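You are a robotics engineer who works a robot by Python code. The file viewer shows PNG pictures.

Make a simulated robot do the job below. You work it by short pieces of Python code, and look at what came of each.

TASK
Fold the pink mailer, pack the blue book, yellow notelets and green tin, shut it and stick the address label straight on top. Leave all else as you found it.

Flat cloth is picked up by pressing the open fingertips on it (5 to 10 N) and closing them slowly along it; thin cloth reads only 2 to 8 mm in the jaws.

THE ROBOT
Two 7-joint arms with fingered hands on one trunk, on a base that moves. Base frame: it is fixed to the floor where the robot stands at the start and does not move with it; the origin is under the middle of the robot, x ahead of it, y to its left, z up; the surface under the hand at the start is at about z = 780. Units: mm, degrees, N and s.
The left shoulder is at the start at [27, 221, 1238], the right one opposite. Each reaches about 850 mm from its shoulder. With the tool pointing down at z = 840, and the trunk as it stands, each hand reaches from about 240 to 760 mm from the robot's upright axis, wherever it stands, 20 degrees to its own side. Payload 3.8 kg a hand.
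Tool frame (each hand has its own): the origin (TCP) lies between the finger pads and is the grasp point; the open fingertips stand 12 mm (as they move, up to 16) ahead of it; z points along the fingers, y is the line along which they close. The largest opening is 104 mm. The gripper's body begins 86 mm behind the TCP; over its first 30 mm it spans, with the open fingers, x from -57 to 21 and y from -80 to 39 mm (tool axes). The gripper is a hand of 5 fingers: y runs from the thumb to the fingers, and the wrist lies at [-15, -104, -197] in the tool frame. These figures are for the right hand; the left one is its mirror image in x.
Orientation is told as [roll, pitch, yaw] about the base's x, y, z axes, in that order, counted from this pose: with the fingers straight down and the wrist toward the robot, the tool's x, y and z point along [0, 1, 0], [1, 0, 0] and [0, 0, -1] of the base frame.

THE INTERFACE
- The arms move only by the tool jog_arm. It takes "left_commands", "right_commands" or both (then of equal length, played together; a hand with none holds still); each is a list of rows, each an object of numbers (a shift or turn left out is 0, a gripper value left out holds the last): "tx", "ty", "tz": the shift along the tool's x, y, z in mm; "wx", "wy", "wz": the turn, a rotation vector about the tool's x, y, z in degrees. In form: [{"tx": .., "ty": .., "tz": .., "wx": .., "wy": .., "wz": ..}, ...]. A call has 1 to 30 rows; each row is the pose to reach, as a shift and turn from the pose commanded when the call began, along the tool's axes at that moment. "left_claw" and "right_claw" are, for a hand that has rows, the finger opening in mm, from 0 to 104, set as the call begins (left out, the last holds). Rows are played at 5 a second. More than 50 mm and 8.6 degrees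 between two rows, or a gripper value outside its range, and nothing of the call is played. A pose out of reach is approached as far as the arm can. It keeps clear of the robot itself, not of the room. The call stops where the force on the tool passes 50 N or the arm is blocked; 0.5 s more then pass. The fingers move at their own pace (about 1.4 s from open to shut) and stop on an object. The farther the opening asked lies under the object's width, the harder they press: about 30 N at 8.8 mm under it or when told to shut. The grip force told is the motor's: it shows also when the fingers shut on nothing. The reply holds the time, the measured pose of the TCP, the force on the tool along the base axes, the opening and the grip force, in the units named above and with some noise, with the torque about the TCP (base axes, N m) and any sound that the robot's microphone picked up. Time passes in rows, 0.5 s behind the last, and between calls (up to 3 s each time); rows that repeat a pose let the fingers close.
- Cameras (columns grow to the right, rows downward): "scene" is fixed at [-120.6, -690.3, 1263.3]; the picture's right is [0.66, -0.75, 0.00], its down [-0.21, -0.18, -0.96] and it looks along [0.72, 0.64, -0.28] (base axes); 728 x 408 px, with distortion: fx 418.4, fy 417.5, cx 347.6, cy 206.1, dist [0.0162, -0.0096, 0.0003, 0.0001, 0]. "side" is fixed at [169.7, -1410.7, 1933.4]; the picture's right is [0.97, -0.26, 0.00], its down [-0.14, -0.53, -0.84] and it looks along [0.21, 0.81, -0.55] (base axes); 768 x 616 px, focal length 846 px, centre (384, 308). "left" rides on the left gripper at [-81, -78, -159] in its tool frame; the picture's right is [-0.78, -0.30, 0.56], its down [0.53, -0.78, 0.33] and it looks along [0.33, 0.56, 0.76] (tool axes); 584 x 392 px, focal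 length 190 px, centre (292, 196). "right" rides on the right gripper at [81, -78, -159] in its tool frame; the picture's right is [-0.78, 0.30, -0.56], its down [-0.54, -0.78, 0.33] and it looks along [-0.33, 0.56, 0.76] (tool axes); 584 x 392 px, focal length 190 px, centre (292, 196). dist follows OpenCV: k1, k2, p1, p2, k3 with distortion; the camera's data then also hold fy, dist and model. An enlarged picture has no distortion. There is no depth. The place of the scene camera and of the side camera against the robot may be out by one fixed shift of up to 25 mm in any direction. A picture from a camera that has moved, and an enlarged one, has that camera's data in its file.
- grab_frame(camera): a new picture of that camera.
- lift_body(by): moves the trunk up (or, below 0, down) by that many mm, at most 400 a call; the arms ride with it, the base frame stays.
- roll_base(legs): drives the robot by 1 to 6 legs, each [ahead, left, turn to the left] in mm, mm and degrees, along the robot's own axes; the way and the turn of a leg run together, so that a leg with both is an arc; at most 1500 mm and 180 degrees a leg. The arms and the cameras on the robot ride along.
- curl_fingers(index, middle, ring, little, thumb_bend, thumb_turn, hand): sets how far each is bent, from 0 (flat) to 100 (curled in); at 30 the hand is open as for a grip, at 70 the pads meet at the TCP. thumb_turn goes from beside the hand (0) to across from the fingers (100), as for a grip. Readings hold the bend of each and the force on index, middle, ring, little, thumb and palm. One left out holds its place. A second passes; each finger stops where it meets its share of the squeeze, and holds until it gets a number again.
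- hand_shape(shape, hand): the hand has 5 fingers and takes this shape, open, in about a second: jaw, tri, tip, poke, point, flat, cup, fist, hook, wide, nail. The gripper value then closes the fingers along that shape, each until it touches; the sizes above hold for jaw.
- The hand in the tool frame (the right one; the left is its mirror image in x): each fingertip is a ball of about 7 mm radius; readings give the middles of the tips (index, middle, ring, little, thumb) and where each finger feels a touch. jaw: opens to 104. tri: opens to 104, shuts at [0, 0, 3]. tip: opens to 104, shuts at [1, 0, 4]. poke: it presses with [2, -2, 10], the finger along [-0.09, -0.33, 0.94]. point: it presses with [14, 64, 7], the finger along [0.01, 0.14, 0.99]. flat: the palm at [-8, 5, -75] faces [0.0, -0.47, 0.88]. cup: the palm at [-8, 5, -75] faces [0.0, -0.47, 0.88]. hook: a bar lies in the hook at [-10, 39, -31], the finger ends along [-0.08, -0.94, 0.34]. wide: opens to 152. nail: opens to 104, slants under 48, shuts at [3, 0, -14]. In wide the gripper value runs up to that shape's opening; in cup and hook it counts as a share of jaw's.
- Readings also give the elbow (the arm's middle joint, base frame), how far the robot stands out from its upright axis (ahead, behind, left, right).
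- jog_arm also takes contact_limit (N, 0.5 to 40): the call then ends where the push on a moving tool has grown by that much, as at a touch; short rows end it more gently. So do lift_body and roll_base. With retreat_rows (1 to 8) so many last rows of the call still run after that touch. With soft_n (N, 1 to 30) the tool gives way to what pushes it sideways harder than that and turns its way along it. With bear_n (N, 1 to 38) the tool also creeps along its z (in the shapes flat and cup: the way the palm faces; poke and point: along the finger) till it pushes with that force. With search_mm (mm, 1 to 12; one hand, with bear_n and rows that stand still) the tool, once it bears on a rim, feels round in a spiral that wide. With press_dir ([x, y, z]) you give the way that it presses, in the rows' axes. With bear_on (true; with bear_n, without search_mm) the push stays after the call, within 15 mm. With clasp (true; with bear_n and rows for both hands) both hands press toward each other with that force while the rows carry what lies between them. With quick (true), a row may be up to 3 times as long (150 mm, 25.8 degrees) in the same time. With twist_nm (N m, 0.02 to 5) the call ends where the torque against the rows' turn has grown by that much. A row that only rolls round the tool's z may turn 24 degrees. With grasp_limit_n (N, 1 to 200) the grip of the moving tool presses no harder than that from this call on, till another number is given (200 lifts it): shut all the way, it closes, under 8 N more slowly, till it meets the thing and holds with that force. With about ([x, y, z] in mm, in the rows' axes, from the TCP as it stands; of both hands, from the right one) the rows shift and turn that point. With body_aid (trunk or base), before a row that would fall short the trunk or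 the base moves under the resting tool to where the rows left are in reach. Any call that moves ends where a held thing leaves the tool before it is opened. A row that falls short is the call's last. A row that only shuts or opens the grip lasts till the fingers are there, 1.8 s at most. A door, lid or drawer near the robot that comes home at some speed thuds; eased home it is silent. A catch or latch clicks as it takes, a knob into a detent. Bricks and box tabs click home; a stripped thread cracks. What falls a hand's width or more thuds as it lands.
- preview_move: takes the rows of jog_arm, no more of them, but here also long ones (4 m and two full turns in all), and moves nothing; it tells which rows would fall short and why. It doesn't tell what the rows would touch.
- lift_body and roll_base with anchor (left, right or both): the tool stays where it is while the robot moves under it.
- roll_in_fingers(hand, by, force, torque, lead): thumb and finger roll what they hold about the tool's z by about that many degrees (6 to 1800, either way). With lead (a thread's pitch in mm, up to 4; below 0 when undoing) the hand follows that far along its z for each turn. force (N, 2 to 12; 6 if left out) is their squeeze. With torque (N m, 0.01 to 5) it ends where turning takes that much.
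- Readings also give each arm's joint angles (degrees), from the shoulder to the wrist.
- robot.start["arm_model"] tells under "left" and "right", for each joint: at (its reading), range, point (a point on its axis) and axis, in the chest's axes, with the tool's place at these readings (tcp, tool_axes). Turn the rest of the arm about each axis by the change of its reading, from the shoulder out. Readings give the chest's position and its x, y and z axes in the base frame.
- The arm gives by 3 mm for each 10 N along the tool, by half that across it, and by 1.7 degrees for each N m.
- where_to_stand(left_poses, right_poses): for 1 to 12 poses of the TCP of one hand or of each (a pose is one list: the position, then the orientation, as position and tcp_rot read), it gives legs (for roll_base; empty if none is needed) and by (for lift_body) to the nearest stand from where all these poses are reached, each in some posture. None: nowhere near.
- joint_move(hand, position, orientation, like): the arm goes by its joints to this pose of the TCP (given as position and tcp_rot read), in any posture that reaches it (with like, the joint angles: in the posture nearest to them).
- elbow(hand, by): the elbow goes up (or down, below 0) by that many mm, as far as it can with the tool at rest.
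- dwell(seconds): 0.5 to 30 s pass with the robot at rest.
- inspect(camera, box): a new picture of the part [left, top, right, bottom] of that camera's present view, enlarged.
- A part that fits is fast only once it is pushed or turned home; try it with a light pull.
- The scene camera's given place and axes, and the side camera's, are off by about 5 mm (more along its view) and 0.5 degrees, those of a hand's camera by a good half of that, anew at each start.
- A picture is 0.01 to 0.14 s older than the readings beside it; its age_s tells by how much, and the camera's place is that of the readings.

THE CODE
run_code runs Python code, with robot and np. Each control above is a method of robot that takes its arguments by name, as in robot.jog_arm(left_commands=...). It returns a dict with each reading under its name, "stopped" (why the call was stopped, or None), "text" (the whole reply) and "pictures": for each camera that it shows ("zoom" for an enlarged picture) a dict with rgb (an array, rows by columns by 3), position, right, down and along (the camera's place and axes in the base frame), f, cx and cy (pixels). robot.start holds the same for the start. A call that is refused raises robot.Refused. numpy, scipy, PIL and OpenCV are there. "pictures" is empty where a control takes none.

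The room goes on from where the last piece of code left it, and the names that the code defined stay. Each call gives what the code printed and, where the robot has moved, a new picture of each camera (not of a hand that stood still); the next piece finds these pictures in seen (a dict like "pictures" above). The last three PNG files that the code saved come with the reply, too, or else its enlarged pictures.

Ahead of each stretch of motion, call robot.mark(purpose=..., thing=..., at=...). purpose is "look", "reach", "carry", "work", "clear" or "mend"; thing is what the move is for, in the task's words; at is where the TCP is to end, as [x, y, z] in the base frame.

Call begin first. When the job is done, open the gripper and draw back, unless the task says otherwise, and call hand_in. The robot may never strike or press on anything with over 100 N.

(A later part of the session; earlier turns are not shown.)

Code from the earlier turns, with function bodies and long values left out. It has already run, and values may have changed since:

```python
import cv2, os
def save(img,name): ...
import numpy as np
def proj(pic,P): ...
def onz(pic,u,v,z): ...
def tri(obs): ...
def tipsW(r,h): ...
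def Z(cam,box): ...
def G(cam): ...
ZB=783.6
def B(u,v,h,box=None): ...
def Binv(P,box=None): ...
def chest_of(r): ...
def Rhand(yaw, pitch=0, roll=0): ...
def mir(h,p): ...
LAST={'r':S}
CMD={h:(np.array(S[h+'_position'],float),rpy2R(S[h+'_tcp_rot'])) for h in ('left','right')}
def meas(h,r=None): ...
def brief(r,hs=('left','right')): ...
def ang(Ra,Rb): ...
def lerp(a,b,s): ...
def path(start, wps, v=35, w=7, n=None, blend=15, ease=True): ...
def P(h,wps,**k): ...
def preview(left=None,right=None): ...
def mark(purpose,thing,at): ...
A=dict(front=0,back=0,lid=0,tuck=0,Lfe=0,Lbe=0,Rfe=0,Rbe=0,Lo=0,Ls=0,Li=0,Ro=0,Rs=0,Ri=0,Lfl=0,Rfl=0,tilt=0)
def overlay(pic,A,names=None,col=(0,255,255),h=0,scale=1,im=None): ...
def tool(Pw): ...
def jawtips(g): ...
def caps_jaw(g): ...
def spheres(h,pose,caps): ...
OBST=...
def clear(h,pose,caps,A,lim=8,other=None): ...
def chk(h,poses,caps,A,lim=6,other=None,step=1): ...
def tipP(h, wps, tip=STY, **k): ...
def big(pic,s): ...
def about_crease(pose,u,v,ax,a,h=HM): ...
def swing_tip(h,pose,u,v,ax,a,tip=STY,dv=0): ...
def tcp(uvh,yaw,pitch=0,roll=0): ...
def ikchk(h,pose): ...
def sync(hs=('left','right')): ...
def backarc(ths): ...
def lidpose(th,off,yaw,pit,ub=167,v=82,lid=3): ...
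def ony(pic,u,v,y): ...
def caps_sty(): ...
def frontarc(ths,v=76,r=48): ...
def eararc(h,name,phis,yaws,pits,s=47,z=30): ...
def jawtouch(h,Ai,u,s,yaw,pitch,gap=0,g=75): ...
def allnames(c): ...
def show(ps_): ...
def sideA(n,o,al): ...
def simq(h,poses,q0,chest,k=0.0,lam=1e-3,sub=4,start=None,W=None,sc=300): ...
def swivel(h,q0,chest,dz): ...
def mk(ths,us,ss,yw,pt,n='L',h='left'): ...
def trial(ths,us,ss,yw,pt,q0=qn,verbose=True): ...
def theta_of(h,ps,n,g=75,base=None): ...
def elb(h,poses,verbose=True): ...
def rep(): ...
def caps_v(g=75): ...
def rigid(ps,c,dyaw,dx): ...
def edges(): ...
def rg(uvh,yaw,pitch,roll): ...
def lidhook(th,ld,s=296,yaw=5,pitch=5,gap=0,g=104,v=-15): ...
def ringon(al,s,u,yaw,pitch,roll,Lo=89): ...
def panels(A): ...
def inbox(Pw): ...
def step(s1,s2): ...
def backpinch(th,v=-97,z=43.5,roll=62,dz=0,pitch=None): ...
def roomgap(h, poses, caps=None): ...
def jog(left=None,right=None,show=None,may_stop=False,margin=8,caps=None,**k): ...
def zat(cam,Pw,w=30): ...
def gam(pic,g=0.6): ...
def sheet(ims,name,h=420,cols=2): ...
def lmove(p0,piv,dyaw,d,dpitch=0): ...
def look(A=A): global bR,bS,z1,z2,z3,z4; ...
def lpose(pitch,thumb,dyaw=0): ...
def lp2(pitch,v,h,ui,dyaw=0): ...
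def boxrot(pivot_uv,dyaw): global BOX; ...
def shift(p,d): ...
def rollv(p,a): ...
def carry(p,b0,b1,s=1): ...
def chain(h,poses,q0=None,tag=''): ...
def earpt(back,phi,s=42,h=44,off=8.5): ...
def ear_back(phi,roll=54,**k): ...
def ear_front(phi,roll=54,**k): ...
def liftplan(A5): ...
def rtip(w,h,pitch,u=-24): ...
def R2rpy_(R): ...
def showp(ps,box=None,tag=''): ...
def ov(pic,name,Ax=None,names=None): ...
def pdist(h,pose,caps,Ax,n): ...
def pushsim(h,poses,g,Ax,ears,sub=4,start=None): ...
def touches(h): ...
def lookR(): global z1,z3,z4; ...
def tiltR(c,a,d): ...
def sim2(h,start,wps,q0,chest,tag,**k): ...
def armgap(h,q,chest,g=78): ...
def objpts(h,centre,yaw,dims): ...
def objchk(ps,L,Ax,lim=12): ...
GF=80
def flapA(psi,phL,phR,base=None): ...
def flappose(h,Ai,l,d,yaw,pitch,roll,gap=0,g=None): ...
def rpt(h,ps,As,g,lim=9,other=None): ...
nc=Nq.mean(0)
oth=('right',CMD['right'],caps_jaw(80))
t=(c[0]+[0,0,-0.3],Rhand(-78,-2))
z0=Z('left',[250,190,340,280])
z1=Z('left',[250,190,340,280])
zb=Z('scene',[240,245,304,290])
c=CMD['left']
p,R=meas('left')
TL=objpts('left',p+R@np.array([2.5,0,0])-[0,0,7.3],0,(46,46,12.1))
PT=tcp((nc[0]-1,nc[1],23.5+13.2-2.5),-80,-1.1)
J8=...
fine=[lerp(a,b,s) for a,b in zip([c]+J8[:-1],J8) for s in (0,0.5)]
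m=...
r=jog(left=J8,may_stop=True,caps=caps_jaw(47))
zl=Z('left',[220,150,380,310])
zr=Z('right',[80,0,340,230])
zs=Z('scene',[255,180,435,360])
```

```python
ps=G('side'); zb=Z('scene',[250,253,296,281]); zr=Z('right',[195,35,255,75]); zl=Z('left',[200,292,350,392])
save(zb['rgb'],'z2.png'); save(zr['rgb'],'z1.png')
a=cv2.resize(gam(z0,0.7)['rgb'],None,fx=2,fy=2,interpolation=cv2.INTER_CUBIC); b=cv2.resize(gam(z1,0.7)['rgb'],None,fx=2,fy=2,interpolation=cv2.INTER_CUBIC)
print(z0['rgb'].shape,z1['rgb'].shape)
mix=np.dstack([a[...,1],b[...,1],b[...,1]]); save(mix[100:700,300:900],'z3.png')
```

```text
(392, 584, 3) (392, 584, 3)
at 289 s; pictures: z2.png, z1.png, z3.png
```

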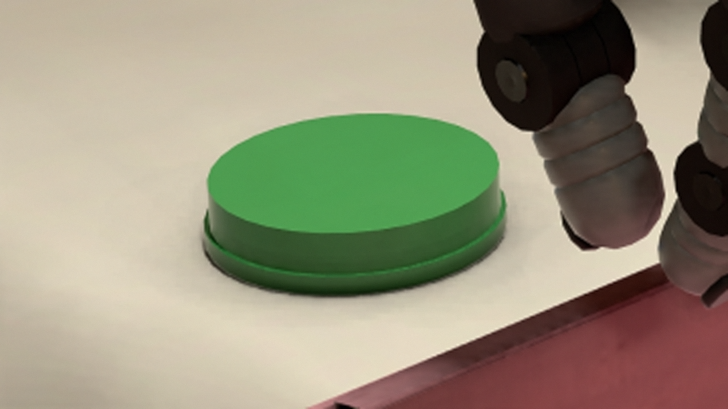

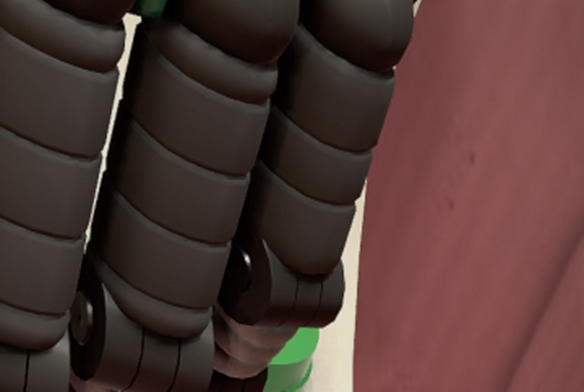

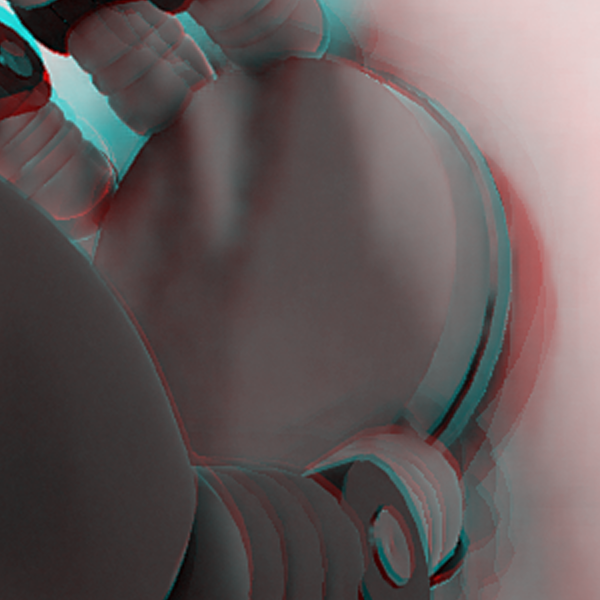

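```python
tp=onz(zb,354,173,792.6); print(tp.round(1),np.linalg.norm(onz(zb,208,185,792.6)-onz(zb,500,165,792.6)))
sync(); cL=CMD['left']
Rt=Rhand(-76,-1.2); tc=np.array([tp[0],tp[1]+0.5,795.0]); TN=(tc+Rt@np.array([-1.0,0,0]),Rt)
J9=P('left',[tcp((-24,205,88),-78,-1),(TN[0]+[-18,0,50],TN[1]),TN],v=32,blend=24)
fine=[lerp(a,b,s) for a,b in zip([cL]+J9[:-1],J9) for s in (0,0.5)]+[J9[-1]]
m=[min([(v,k,i) for k,v in clear('left',p_,caps_jaw(66),A,40).items() if k[1] not in('book','tin','notes','table','base','wallL')] or [(99,0,0)]) for i,p_ in enumerate(fine)]; print(len(J9),sorted(m)[:6]); assert min(m)[0]>6
print(roomgap('left',J9,caps_jaw(66)))
mark('mend','green tin',TN[0])
r=jog(left=J9,left_claw=62,may_stop=True,caps=caps_jaw(66)); brief(r,('left',))
p,R=meas('left'); print('tin in tool',((tp-p)@R).round(1),r['left_fingertips'])
zl=Z('left',[250,190,340,280]); save(gam(zl,0.8)['rgb'],'z1.png'); zb=Z('scene',[245,240,304,285]); save(zb['rgb'],'z2.png'); za=Z('side',[325,305,385,355]); save(za['rgb'],'z3.png')
```

```text
[495.2 120.3 792.6] 51.750579719124055
10 [(14.1, ('middletip', 'Ls'), 5), (15.9, ('middletip', 'Ls'), 4), (16.7, ('little1', 'Lfl'), 7), (17.9, ('little1', 'Lfl'), 8), (18.0, ('indextip', 'Ls'), 6), (20.6, ('thumbtip', 'Ls'), 0)]
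{'cab': (419.6, 'middle1', 0), 'shelf': (100.5, 'wmotor', 5), 'wallL': (28.9, 'elbow', 4), 'wallB': (225.6, 'wmotor', 9), 'disp': (34.5, 'little1', 9), 'table': (83.7, 'palm', 9)}
t 291.8 stopped: None
  left p [494.7, 114.1, 795.4] uvh [ 61.3 257.   11.8] rot [0.2, -1.3, -76.2] F [0.3, 0.1, -1.1] gap 63.0 grip 0.1 ff [0.0, 0.0, 0.0, 0.1, 0.1, 0.1] q [21, 39, -18, 79, 79, -76, -76]
  | left joints allow a turn about the tool's z of: [110.0, -270.0]
  | stops so far: 2
t 291.8 stopped: None
  left p [494.7, 114.1, 795.4] uvh [ 61.3 257.   11.8] rot [0.2, -1.3, -76.2] F [0.3, 0.1, -1.1] gap 63.0 grip 0.1 ff [0.0, 0.0, 0.0, 0.1, 0.1, 0.1] q [21, 39, -18, 79, 79, -76, -76]
  | left joints allow a turn about the tool's z of: [110.0, -270.0]
  | stops so far: 2
tin in tool [ 2.  -6.   2.7] [[-5.4, 38.2, 5.0], [10.9, 38.1, 4.0], [26.8, 38.3, 1.0], [41.2, 40.7, -12.6], [-0.2, -39.4, 3.2]]
at 292 s; pictures: scene, left, side, z1.png, z2.png, z3.png
```

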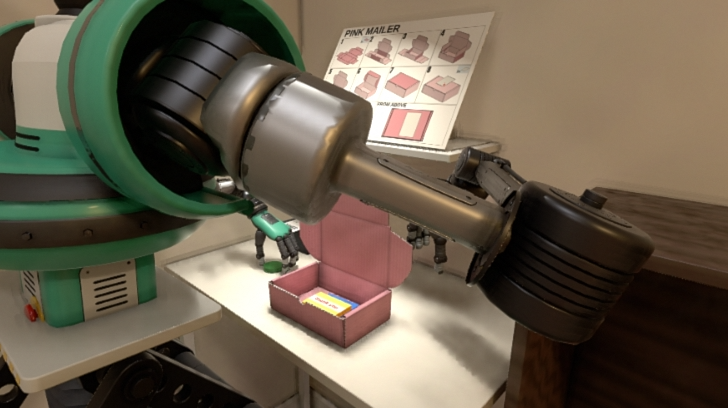

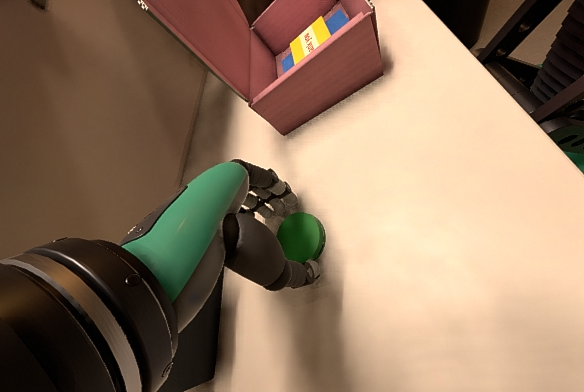

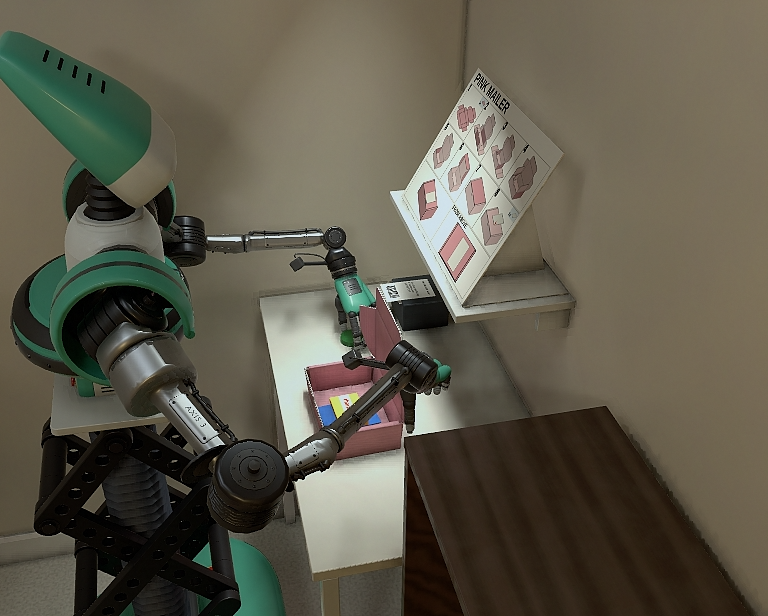

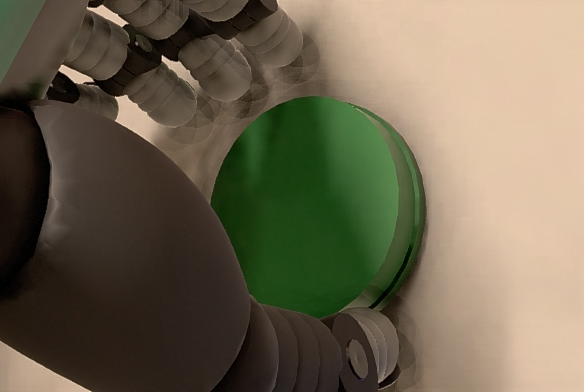

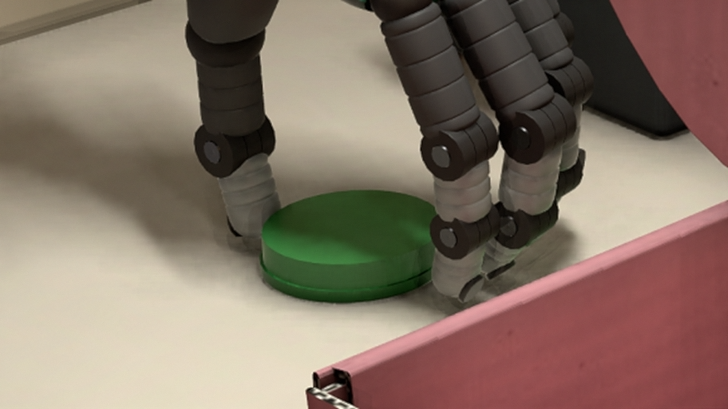

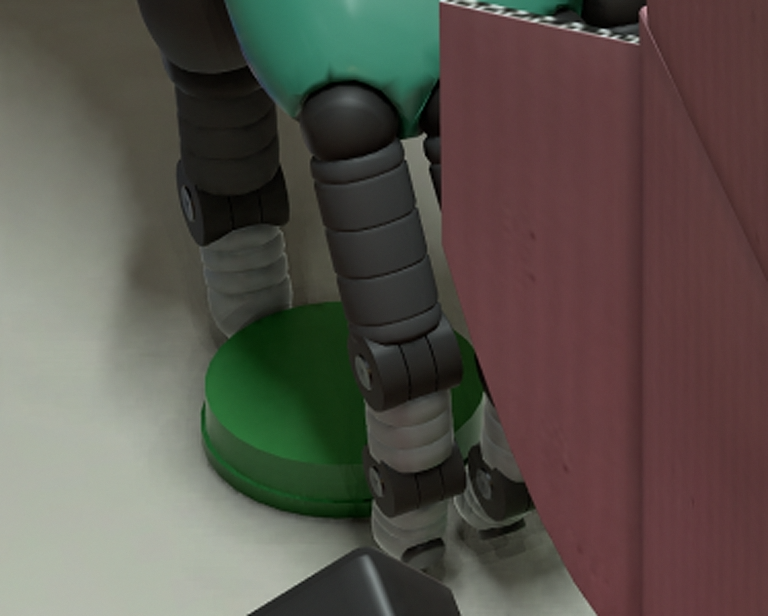

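```python
sync(('left',)); c=CMD['left']; p,R=meas('left'); print('cmd-meas',(c[0]-p).round(1))
t1=onz(zl,304,208,792.6); t2=tri([(zb,354,227),(za,349,393)]); print(t1.round(1),t2,((t1-p)@R).round(1),((t2[0]-p)@R).round(1))
for nm,zz_,uv in (('idx',zl,(277,38)),('mid',zl,(222,70)),('thumb',zl,(372,335))):
    pass
tips=tipsW(LAST['r'],'left'); print(proj(zl,tips).round(0),proj(zb,tips).round(0))
```

```text
cmd-meas [1.5 0.4 0. ]
[495.9 121.7 792.6] (array([496.69909803, 116.87650899, 791.8991596 ]), [0.8, 0.8]) [ 3.  -7.1  2.6] [ 2.6 -2.3  3.5]
[[279.  34.]
 [228.  66.]
 [176.  93.]
 [ 98. 100.]
 [367. 345.]] [[453. 271.]
 [487. 246.]
 [519. 217.]
 [553. 157.]
 [249. 208.]]
at 292 s; pictures: scene, side
```

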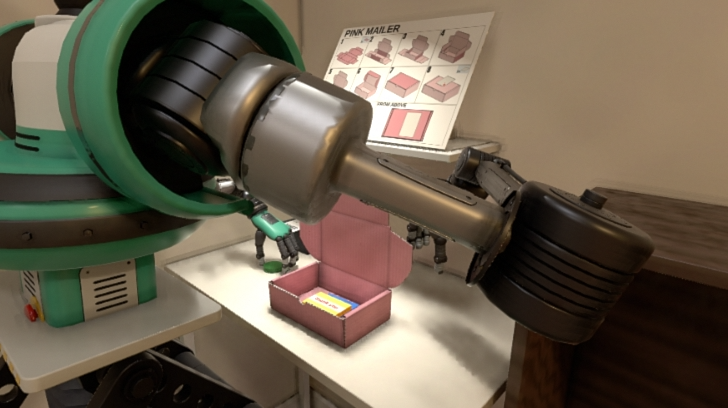

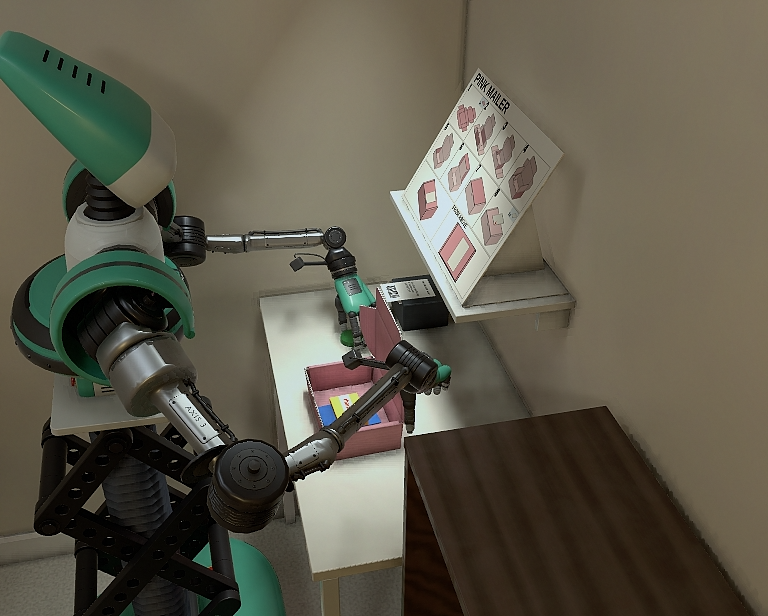

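```python
t=(c[0]+c[1]@np.array([1.5,-5.3,0]),c[1]); t2_=(np.array([t[0][0],t[0][1],790.0]),c[1])
r=jog(left=[(t[0]-[0,0,1.5],c[1]),lerp(t,t2_,0.75),t2_],left_claw=53,may_stop=True,caps=caps_jaw(55)); brief(r,('left',))
print(tipsW(r,'left').round(1))
if not r['stopped']:
    r=jog(left=[t2_]*3,left_claw=0,grasp_limit_n=6,may_stop=True,caps=caps_jaw(55)); brief(r,('left',))
p,R=meas('left'); print(tipsW(r,'left').round(1),r['left_fingertips'],[None if t is None else (p+R@np.array(t)).round(1).tolist() for t in r['left_touch']])
z0=Z('left',[250,190,340,280]); save(gam(z0,0.8)['rgb'],'z1.png'); zb=Z('scene',[245,240,304,285]); save(zb['rgb'],'z2.png')
```

```text
t 292.8 stopped: None
  left p [496.7, 121.8, 792.0] uvh [ 63.4 264.7   8.4] rot [0.0, -0.9, -76.1] F [-0.5, 2.4, 5.1] gap 49.6 grip 0.1 ff [1.9, 1.2, 0.0, 0.1, 8.6, 0.0] q [22, 39, -17, 77, 79, -77, -77]
  | left joints allow a turn about the tool's z of: [110.0, -270.0]
  | stops so far: 2
t 292.8 stopped: None
  left p [496.7, 121.8, 792.0] uvh [ 63.4 264.7   8.4] rot [0.0, -0.9, -76.1] F [-0.5, 2.4, 5.1] gap 49.6 grip 0.1 ff [1.9, 1.2, 0.0, 0.1, 8.6, 0.0] q [22, 39, -17, 77, 79, -77, -77]
  | left joints allow a turn about the tool's z of: [110.0, -270.0]
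  | stops so far: 2
[[497.7  88.  789.2]
 [514.5  92.7 789. ]
 [531.2  94.8 791.6]
 [546.1  97.4 805.8]
 [488.8 151.4 787.8]]
t 293.7 stopped: None
  left p [496.1, 121.4, 792.1] uvh [ 62.8 264.3   8.5] rot [0.0, -0.9, -76.1] F [-0.8, 0.8, 5.2] gap 46.5 grip 6.8 ff [2.7, 1.2, 0.0, 0.1, 8.5, 0.0] q [22, 39, -18, 77, 79, -77, -77]
  | left joints allow a turn about the tool's z of: [110.0, -270.0]
  | stops so far: 2
t 293.7 stopped: None
  left p [496.1, 121.4, 792.1] uvh [ 62.8 264.3   8.5] rot [0.0, -0.9, -76.1] F [-0.8, 0.8, 5.2] gap 46.5 grip 6.8 ff [2.7, 1.2, 0.0, 0.1, 8.5, 0.0] q [22, 39, -18, 77, 79, -77, -77]
  | left joints allow a turn about the tool's z of: [110.0, -270.0]
  | stops so far: 2
[[498.1  89.  788.2]
 [514.   94.1 788.7]
 [528.8 102.1 793.4]
 [544.  104.4 805.9]
 [488.2 151.  787.9]] [[-5.9, 31.9, 4.4], [10.8, 30.7, 3.9], [27.1, 26.6, -0.9], [42.4, 28.2, -13.4], [-0.6, -30.7, 3.7]] [[497.9, 93.9, 788.1], [511.2, 97.8, 787.2], None, None, [486.6, 150.7, 783.4]]
at 294 s; pictures: scene, left, side, z1.png, z2.png
```

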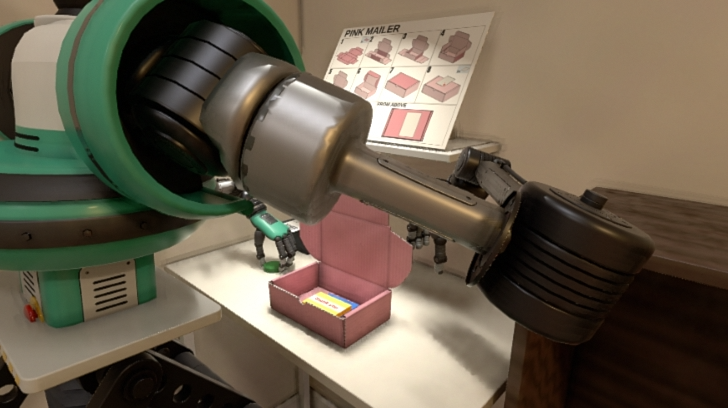

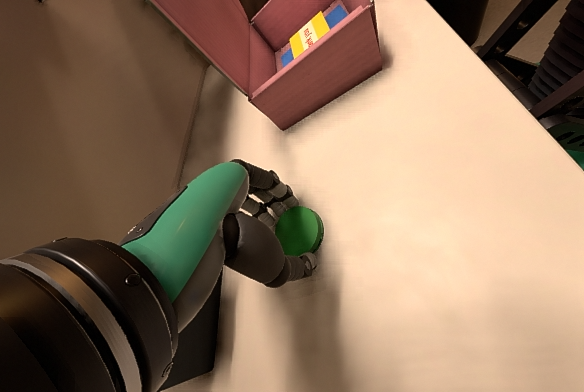

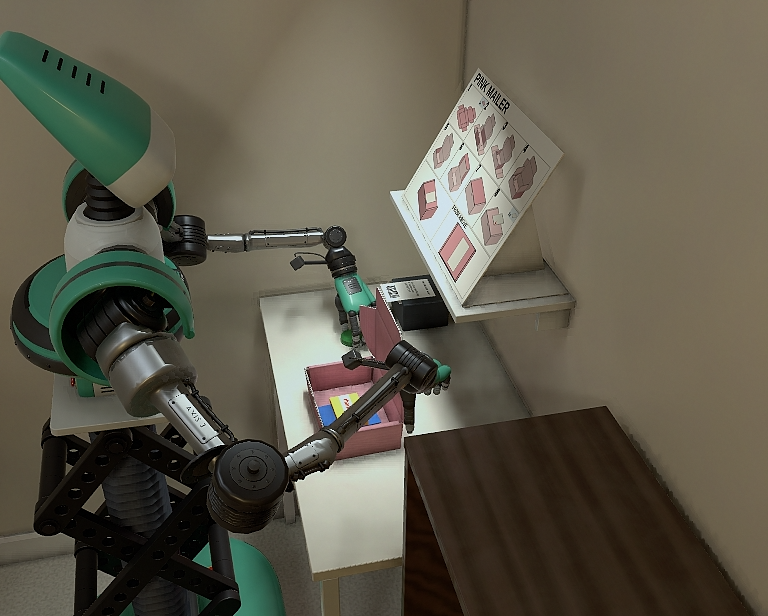

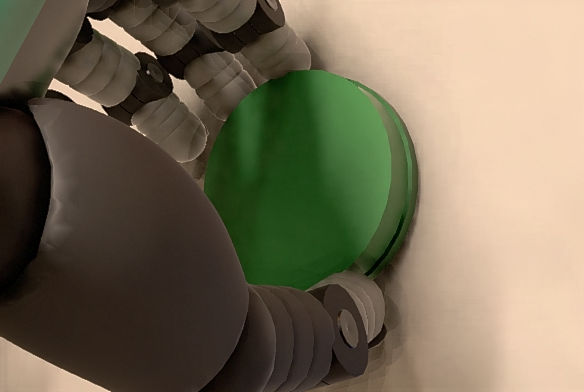

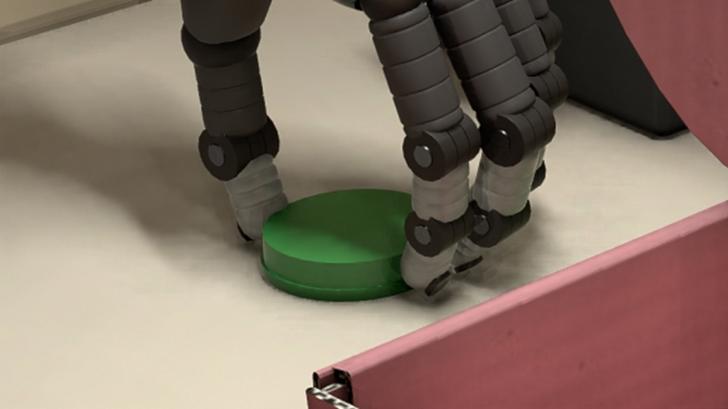

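```python
c=CMD['left']
s1=(np.array([c[0][0],c[0][1],793.5]),c[1]); s2=(np.array([c[0][0]-2,c[0][1]-1,797.0]),c[1])
end=(B(-20,200,797-ZB),c[1])
J=[s1,s2]+path(s2,[end],v=20)
chk('left',J[-2:],caps_jaw(47),A,lim=4)
mark('carry','green tin',B(-6,2,35))
r=jog(left=J,may_stop=True,caps=caps_jaw(50)); brief(r,('left',)); print(r['left_fingertips'],r['left_touch'])
z1=Z('left',[250,190,340,280]); zb=Z('scene',[235,250,294,295]); save(zb['rgb'],'z2.png')
def drift(za_,zb_,name='z3.png'):
    a=cv2.resize(gam(za_,0.7)['rgb'],None,fx=2,fy=2,interpolation=cv2.INTER_CUBIC); b=cv2.resize(gam(zb_,0.7)['rgb'],None,fx=2,fy=2,interpolation=cv2.INTER_CUBIC)
    save(np.dstack([a[...,1],b[...,1],b[...,1]])[60:700,300:940],name)
drift(z0,z1); sheet([gam(z0,0.8)['rgb'],gam(z1,0.8)['rgb']],'z1.png')
```

```text
t 295.9 stopped: None
  left p [413.3, 55.7, 795.5] uvh [-21.2 200.1  11.9] rot [-0.1, -1.3, -76.1] F [-0.2, -0.5, -0.5] gap 45.7 grip 6.2 ff [3.8, 2.0, 0.0, 0.1, 5.8, 0.0] q [3, 43, -15, 103, 75, -70, -64]
  | left joints allow a turn about the tool's z of: [150.0, -110.0]
  | stops so far: 2
t 295.9 stopped: None
  left p [413.3, 55.7, 795.5] uvh [-21.2 200.1  11.9] rot [-0.1, -1.3, -76.1] F [-0.2, -0.5, -0.5] gap 45.7 grip 6.2 ff [3.8, 2.0, 0.0, 0.1, 5.8, 0.0] q [3, 43, -15, 103, 75, -70, -64]
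  | left joints allow a turn about the tool's z of: [150.0, -110.0]
  | stops so far: 2
[[-5.9, 31.9, 4.4], [10.8, 30.7, 3.9], [26.3, 24.7, 0.4], [42.1, 28.4, -13.6], [-0.6, -30.7, 3.7]] [[-3.9, 27.2, 4.1], [10.0, 26.2, 5.2], None, None, [-0.1, -24.5, 3.3]]
at 296 s; pictures: scene, left, side, z2.png, z3.png, z1.png
```

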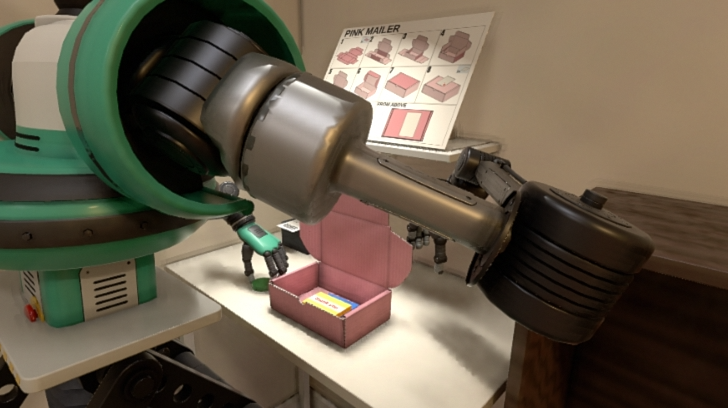

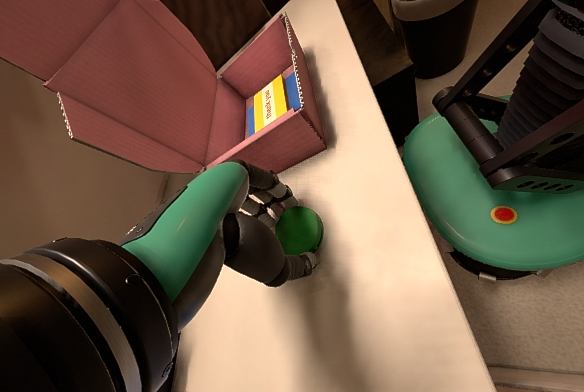

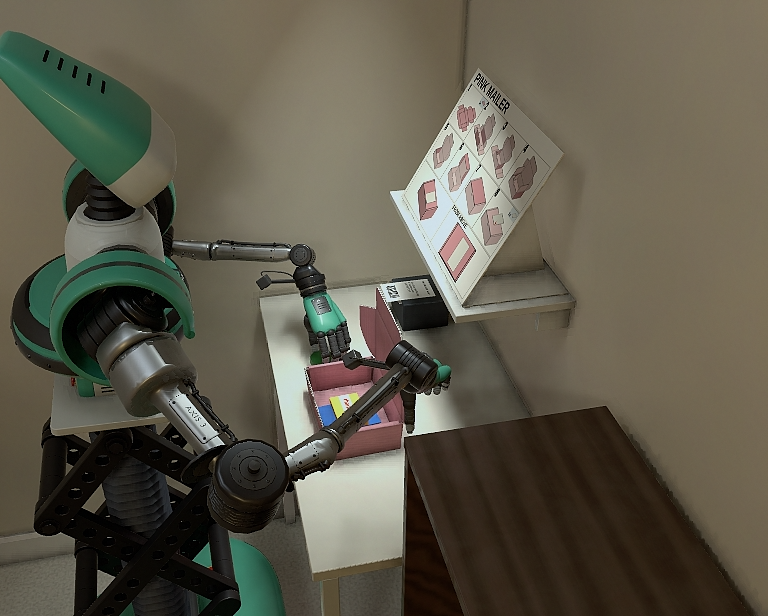

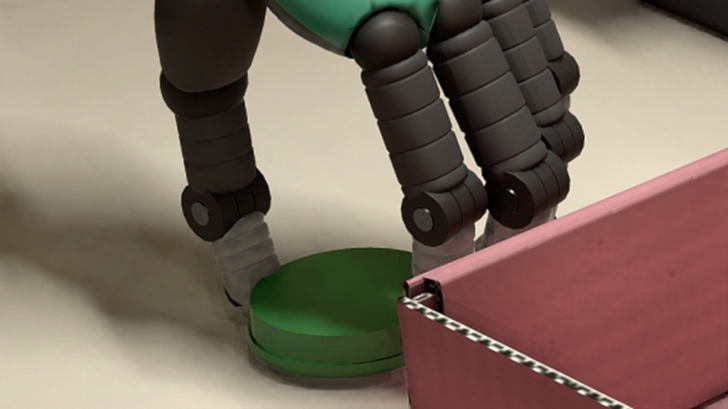

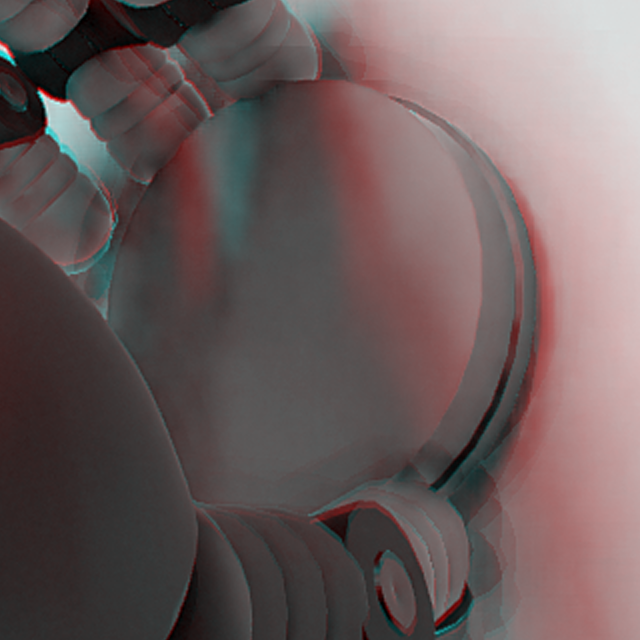

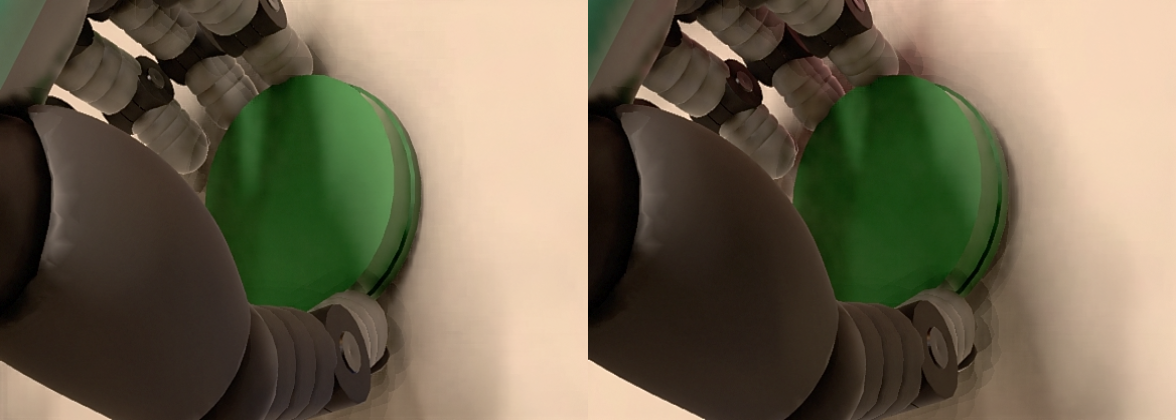

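```python
c=CMD['left']; p,R=meas('left')
TL=objpts('left',p-[0,0,5.6],0,(46,46,12.1))
PT=tcp((nc[0]+1,nc[1],33.3),-80,-1.2)
J8=P('left',[tcp((-24,178,86),-78,-1.2),tcp((-26,95,90),-80,-1.2),tcp((-8,nc[1]+6,84),-80,-1.2),shift(PT,(0,0,6))],blend=24,v=30)+[PT]
fine=[lerp(a,b,s) for a,b in zip([c]+J8[:-1],J8) for s in (0,0.5)]
m=[min([(v,k,i) for k,v in clear('left',p_,caps_jaw(47),A,40,oth).items() if k[1] not in('book','tin','notes','table','base')] or [(99,0,0)]) for i,p_ in enumerate(fine)]; print(len(J8),sorted(m)[:6]); objchk(fine,TL,A,10); assert min(m)[0]>5
r=jog(left=J8,may_stop=True,caps=caps_jaw(47)); brief(r)
zl=Z('left',[220,150,380,310]); zr=Z('right',[80,0,340,230]); zs=Z('scene',[255,180,435,360])
save(gam(zl,0.8)['rgb'],'z1.png'); save(gam(zr,0.75)['rgb'],'z2.png'); save(zs['rgb'],'z3.png')
```

```text
12 [(12.1, ('thumbtip', 'Ls'), 13), (13.4, ('middletip', 'Ls'), 9), (14.3, ('indextip', 'Ls'), 8), (15.0, ('thumbtip', 'Ls'), 14), (15.5, ('thumbtip', 'Ls'), 12), (16.6, ('little1', 'Lfl'), 5)]
t 298.7 stopped: None
  left p [434.0, -142.5, 820.9] uvh [-4.1  1.6 37.3] rot [0.3, -1.2, -79.1] F [-0.1, 0.3, 6.2] gap 45.7 grip 6.1 ff [3.9, 2.0, 0.0, 0.1, 11.4, 0.0] q [21, 24, -37, 102, 55, -71, -42]
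  | left joints allow a turn about the tool's z of: [160.0, -90.0]
  | stops so far: 2
t 298.7 stopped: None
  left p [434.0, -142.5, 820.9] uvh [-4.1  1.6 37.3] rot [0.3, -1.2, -79.1] F [-0.1, 0.3, 6.2] gap 45.7 grip 6.1 ff [3.9, 2.0, 0.0, 0.1, 11.4, 0.0] q [21, 24, -37, 102, 55, -71, -42]
  right p [513.5, -324.7, 944.6] uvh [  72.1 -182.   161. ] rot [-0.2, -5.1, 61.1] F [0.2, -0.6, -0.3] gap 79.2 grip 0.0 ff [0.1, 0.0, 0.1, 0.0, 0.1, 0.0] q [48, 59, -52, 106, 86, -54, -28]
  | left joints allow a turn about the tool's z of: [160.0, -90.0]
  | stops so far: 2
at 299 s; pictures: scene, left, side, z1.png, z2.png, z3.png
```

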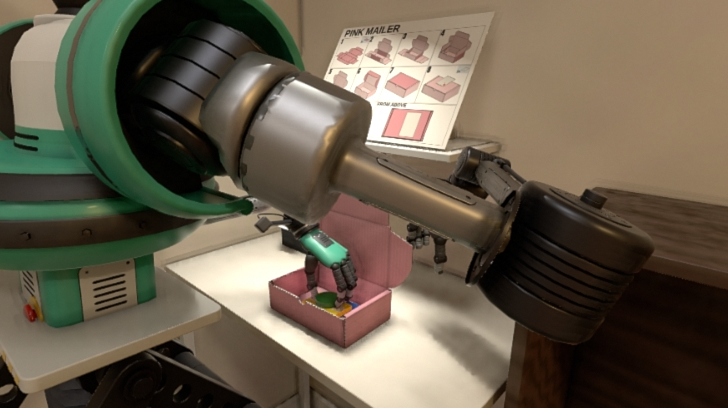

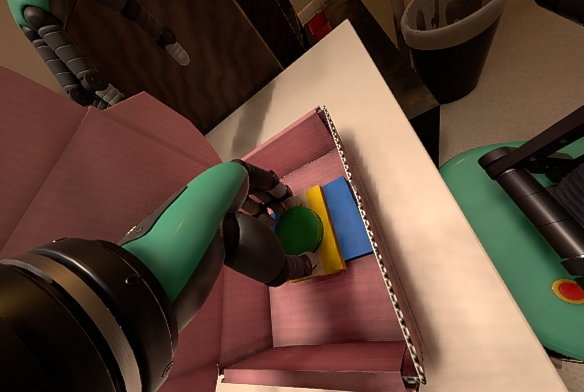

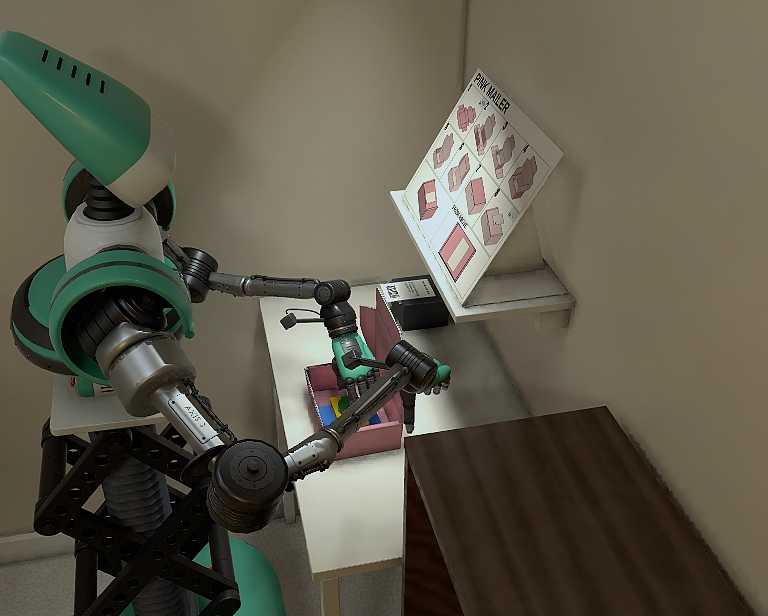

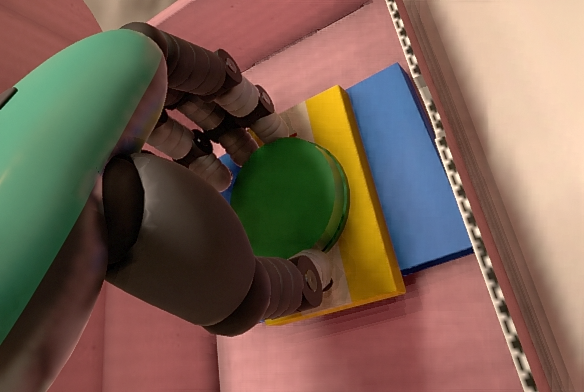

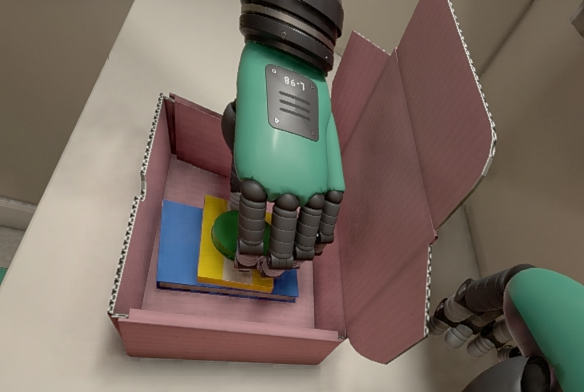

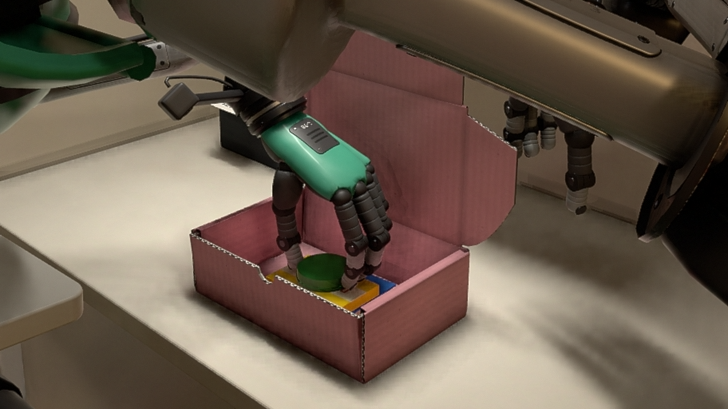

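```python
sync(); r=LAST['r']; ch=chest_of(r); cL=CMD['left']; cR=CMD['right']
OBST['tin']=((0,900,0),(1,901,1)); OBST['book']=((0,900,0),(1,901,1)); OBST['notes']=((0,900,0),(1,901,1))
for du,ro in ((10,-4),(12,-4),(14,-3),(8,-6)):
    HL=tcp((-4+du,2,34.0),-80,-1,ro)
    out={}
    for psi in (89,86,83,80):
        c=clear('left',shift(HL,(0,0,2.5)),caps_jaw(66),flapA(psi,23,0),30); out[psi]=[(k[0],k[1],v) for k,v in c.items() if k[0]!='wmotor' and k[1] in('lid','tuck','Lfl','back')][:2]
    print(du,ro,out); print('   tips',[Binv(HL[0]+HL[1]@mir('left',t)).round(0).tolist() for t in jawtips(66)])
zs=Z('side',[305,270,415,400]); 
im=np.ascontiguousarray(zs['rgb']).copy(); N,Pt,Rr=spheres('left',meas('left'),caps_jaw(46))
for n_,p_,r_ in list(zip(N,Pt,Rr))[::2]:
    if n_ in('palm','little1','wrist','wmotor'):
        uv=proj(zs,p_[None])[0]; rad=r_*zs['f']/np.linalg.norm(p_-zs['position']); cv2.circle(im,(int(uv[0]),int(uv[1])),int(rad),(255,255,0),1)
save(overlay(zs,A,im=im),'z1.png')
```

```text
10 -4 {89: [('palm', 'lid', 4.5), ('little1', 'lid', 5.9)], 86: [('palm', 'lid', 1.5), ('little1', 'lid', 3.6)], 83: [('palm', 'lid', -1.6), ('wrist', 'tuck', -0.1)], 80: [('wrist', 'tuck', -8.2), ('wrist', 'lid', -6.3)]}
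   tips [[7.0, -39.0, 31.0], [23.0, -36.0, 30.0], [40.0, -34.0, 33.0], [55.0, -30.0, 47.0], [-1.0, 42.0, 30.0]]
12 -4 {89: [('palm', 'lid', 2.5), ('little1', 'lid', 3.9)], 86: [('palm', 'lid', -0.5), ('little1', 'lid', 1.6)], 83: [('palm', 'lid', -3.6), ('wrist', 'tuck', -2.1)], 80: [('wrist', 'tuck', -10.1), ('wrist', 'lid', -8.3)]}
   tips [[9.0, -39.0, 31.0], [25.0, -36.0, 30.0], [42.0, -34.0, 33.0], [57.0, -30.0, 47.0], [1.0, 42.0, 30.0]]
14 -3 {89: [('palm', 'lid', 1.9), ('little1', 'lid', 2.7)], 86: [('palm', 'lid', -1.2), ('little1', 'lid', 0.8)], 83: [('palm', 'lid', -4.3), ('little1', 'lid', -2.0)], 80: [('wrist', 'tuck', -9.3), ('wrist', 'lid', -7.6)]}
   tips [[11.0, -39.0, 31.0], [28.0, -36.0, 30.0], [44.0, -34.0, 33.0], [59.0, -30.0, 47.0], [3.0, 42.0, 30.0]]
8 -6 {89: [('palm', 'lid', 3.8), ('little1', 'lid', 5.8)], 86: [('palm', 'lid', 0.8), ('little1', 'lid', 3.1)], 83: [('wrist', 'tuck', -3.8), ('wrist', 'lid', -2.6)], 80: [('wrist', 'tuck', -11.7), ('wrist', 'lid', -9.6)]}
   tips [[5.0, -39.0, 31.0], [21.0, -36.0, 29.0], [38.0, -34.0, 32.0], [54.0, -30.0, 45.0], [-3.0, 42.0, 30.0]]
at 299 s; pictures: scene, side, z1.png
```

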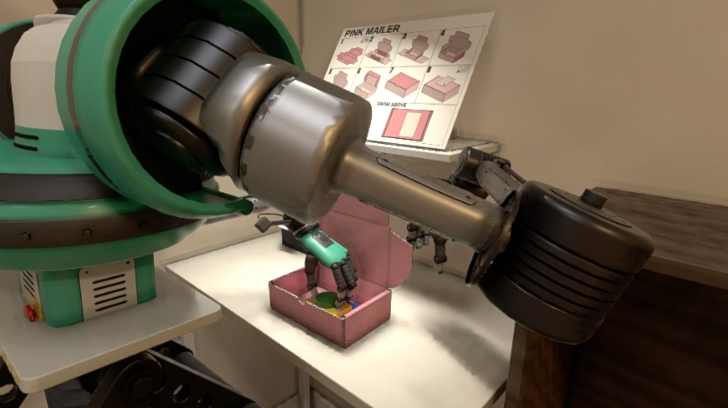

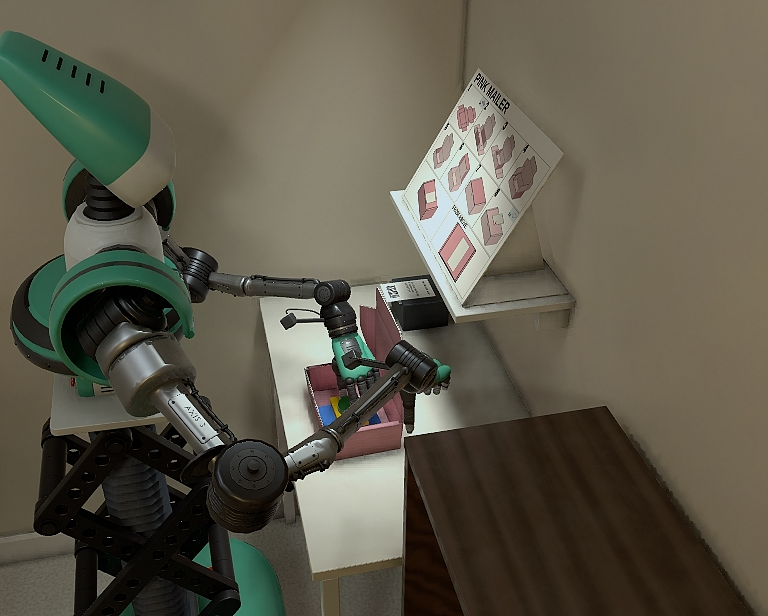

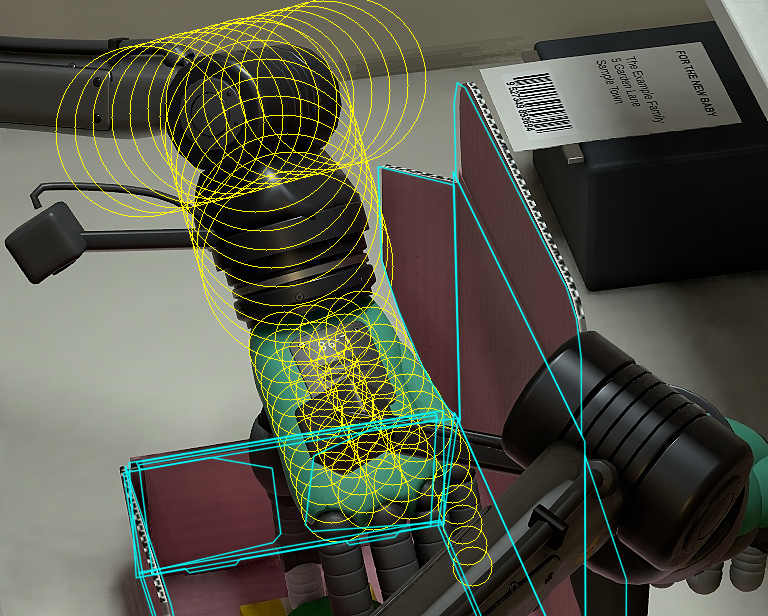

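```python
HL=tcp((9,2,34.3),-80,-1,-3.5)
Lr=[shift(cL,(0,0,4)),lerp(shift(cL,(0,0,7)),shift(HL,(0,0,6)),0.4),shift(HL,(0,0,5)),shift(HL,(0,0,1.5)),HL]
phs=[0,12,26,41,56,71,85,96]; yw=[60,57,52,45,37,29,21,16]; ro=[0,3,8,13,18,23,27,30]; ds=[45,45,44.5,44,43,42.5,42,42]
As=[flapA(87,23,p) for p in phs]
FR=[flappose('right',a,98,d,y,-5,r_) for a,y,r_,d in zip(As,yw,ro,ds)]
backR=[flappose('right',flapA(88,23,p),98,42,y,-5,r_) for p,y,r_ in ((96,16,30),(84,18,29),(72,20,28))]
Rr_=[cR]*3+[lerp(cR,FR[0],0.5)]+FR+backR
Lr+=[HL]*(len(Rr_)-len(Lr))
print([round(ang(a[1],b[1]),1) for a,b in zip(Rr_[:-1],Rr_[1:])])
rpt('right',FR,As,GF,lim=3,other=[('left',HL,caps_jaw(64))]*8); print(roomgap('right',Rr_,caps_jaw(80)))
pv=preview(left=Lr,right=Rr_)
```

```text
[np.float64(0.0), np.float64(0.0), np.float64(0.1), np.float64(0.1), np.float64(4.1), np.float64(6.8), np.float64(8.2), np.float64(9.1), np.float64(9.1), np.float64(8.6), np.float64(5.6), np.float64(0.0), np.float64(2.2), np.float64(2.2)]
0 [  80. -142.  159.] {'index2|Rfl': -0.3, 'indextip|Rfl': -0.0}
1 [  71. -142.  159.] {'indextip|Rfl': 0.0, 'index2|Rfl': 0.2}
2 [  60. -140.  158.] {'indextip|Rfl': 0.0, 'index2|Rfl': 1.2}
3 [  49. -135.  157.] {'indextip|Rfl': 0.0, 'index2|Rfl': 2.1, 'wmotor|cab': 16.3}
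4 [  41. -128.  157.] {'indextip|Rfl': 0.0, 'index2|Rfl': 2.9, 'wmotor|cab': 16.7}
5 [  34. -118.  157.] {'indextip|Rfl': 0.0}
6 [  31. -109.  156.] {'indextip|Rfl': 0.0}
7 [  29. -101.  156.] {'indextip|Rfl': -0.0}
{'cab': (16.3, 'wmotor', 7), 'shelf': (68.4, 'palm', 2), 'wallL': (612.0, 'indextip', 11), 'wallB': (203.5, 'little1', 2), 'disp': (381.7, 'indextip', 12), 'table': (193.4, 'palm', 11)}
preview: every row is in reach
left fingertips at the last pose, as now bent (base frame): [[447.0, -175.0, 815.0], [464.0, -170.0, 814.0], [478.0, -162.0, 817.0], [494.0, -161.0, 829.0], [440.0, -112.0, 814.0]]
right fingertips at the last pose, as now bent (base frame): [[476.0, -261.0, 941.0], [482.0, -275.0, 933.0], [489.0, -289.0, 929.0], [495.0, -308.0, 934.0], [390.0, -300.0, 931.0]]
at 299 s; pictures: scene, side
```

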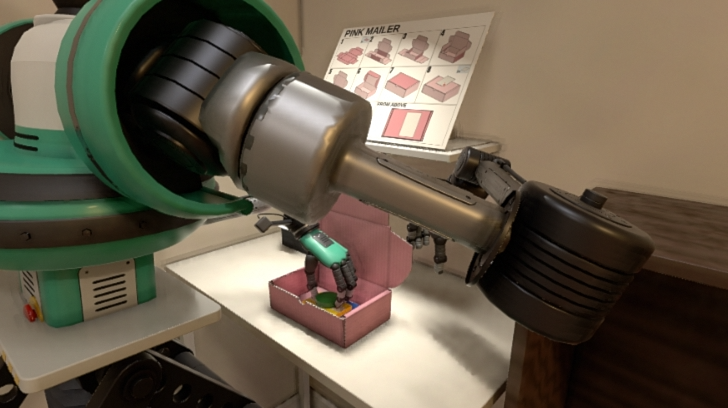

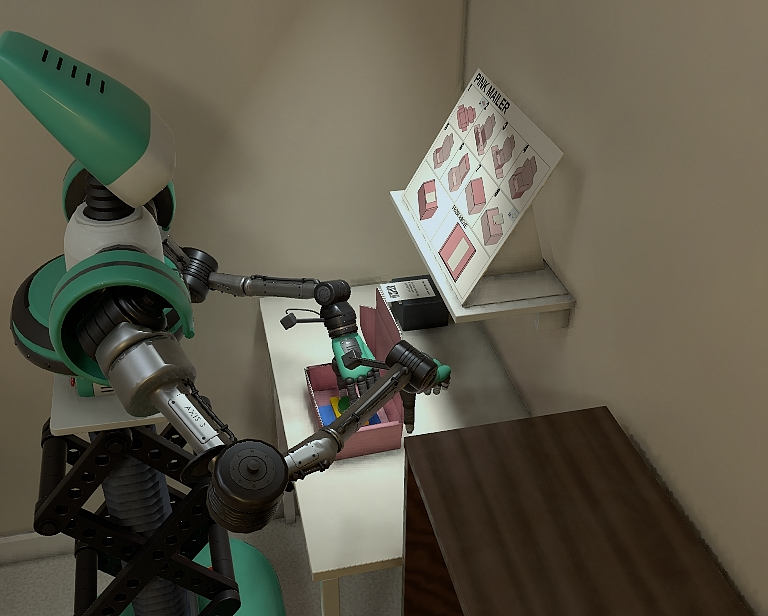

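```python
Rr_=[cR]*3+path(cR,FR,v=11,w=7,blend=0)
Lr=Lr[:5]+[HL]*(len(Rr_)-5)
mark('work','right lid flap of the pink mailer',Rr_[-1][0])
r=jog(left=Lr,right=Rr_,left_claw=63,may_stop=True,caps=caps_jaw(80)); brief(r); touches('right')
A1=flapA(87,23,96)
zr=Z('right',[100,40,380,280]); zs=Z('scene',[255,180,435,360]); zz=Z('side',[295,275,445,470])
save(overlay(gam(zr,0.75),A1),'z1.png'); save(overlay(zs,A1),'z2.png'); save(overlay(zz,A1),'z3.png')
```

```text
t 302.1 stopped: None
  left p [447.8, -141.5, 819.1] uvh [ 9.8  2.3 35.5] rot [-3.2, -0.5, -79.0] F [0.2, 1.8, 5.3] gap 64.9 grip 0.1 ff [0.1, 0.0, 0.1, 0.0, 6.0, 0.2] q [25, 22, -37, 96, 58, -74, -43]
  right p [427.0, -267.3, 935.0] uvh [ -13.3 -123.1  151.4] rot [29.8, -4.8, 16.7] F [0.1, -2.8, -0.3] gap 80.4 grip 0.0 ff [2.7, 0.0, 0.0, 0.0, 0.0, 0.1] q [28, 71, -50, 130, 54, -34, 50]
  | left joints allow a turn about the tool's z of: [150.0, -110.0]
  | right joints allow a turn about the tool's z of: [130.0, -10.0]
  | stops so far: 2
t 302.1 stopped: None
  left p [447.8, -141.5, 819.1] uvh [ 9.8  2.3 35.5] rot [-3.2, -0.5, -79.0] F [0.2, 1.8, 5.3] gap 64.9 grip 0.1 ff [0.1, 0.0, 0.1, 0.0, 6.0, 0.2] q [25, 22, -37, 96, 58, -74, -43]
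  right p [427.0, -267.3, 935.0] uvh [ -13.3 -123.1  151.4] rot [29.8, -4.8, 16.7] F [0.1, -2.8, -0.3] gap 80.4 grip 0.0 ff [2.7, 0.0, 0.0, 0.0, 0.0, 0.1] q [28, 71, -50, 130, 54, -34, 50]
  | left joints allow a turn about the tool's z of: [150.0, -110.0]
  | right joints allow a turn about the tool's z of: [130.0, -10.0]
  | stops so far: 2
right tips [[31.1, -102.6, 155.4], [33.9, -117.7, 146.8], [40.1, -132.8, 142.3], [43.9, -151.6, 146.2], [-60.2, -134.7, 145.0]] 
  touch [[34.9, -94.9, 151.0], None, None, None, None]
at 302 s; pictures: scene, right, left, side, z1.png, z2.png, z3.png
```

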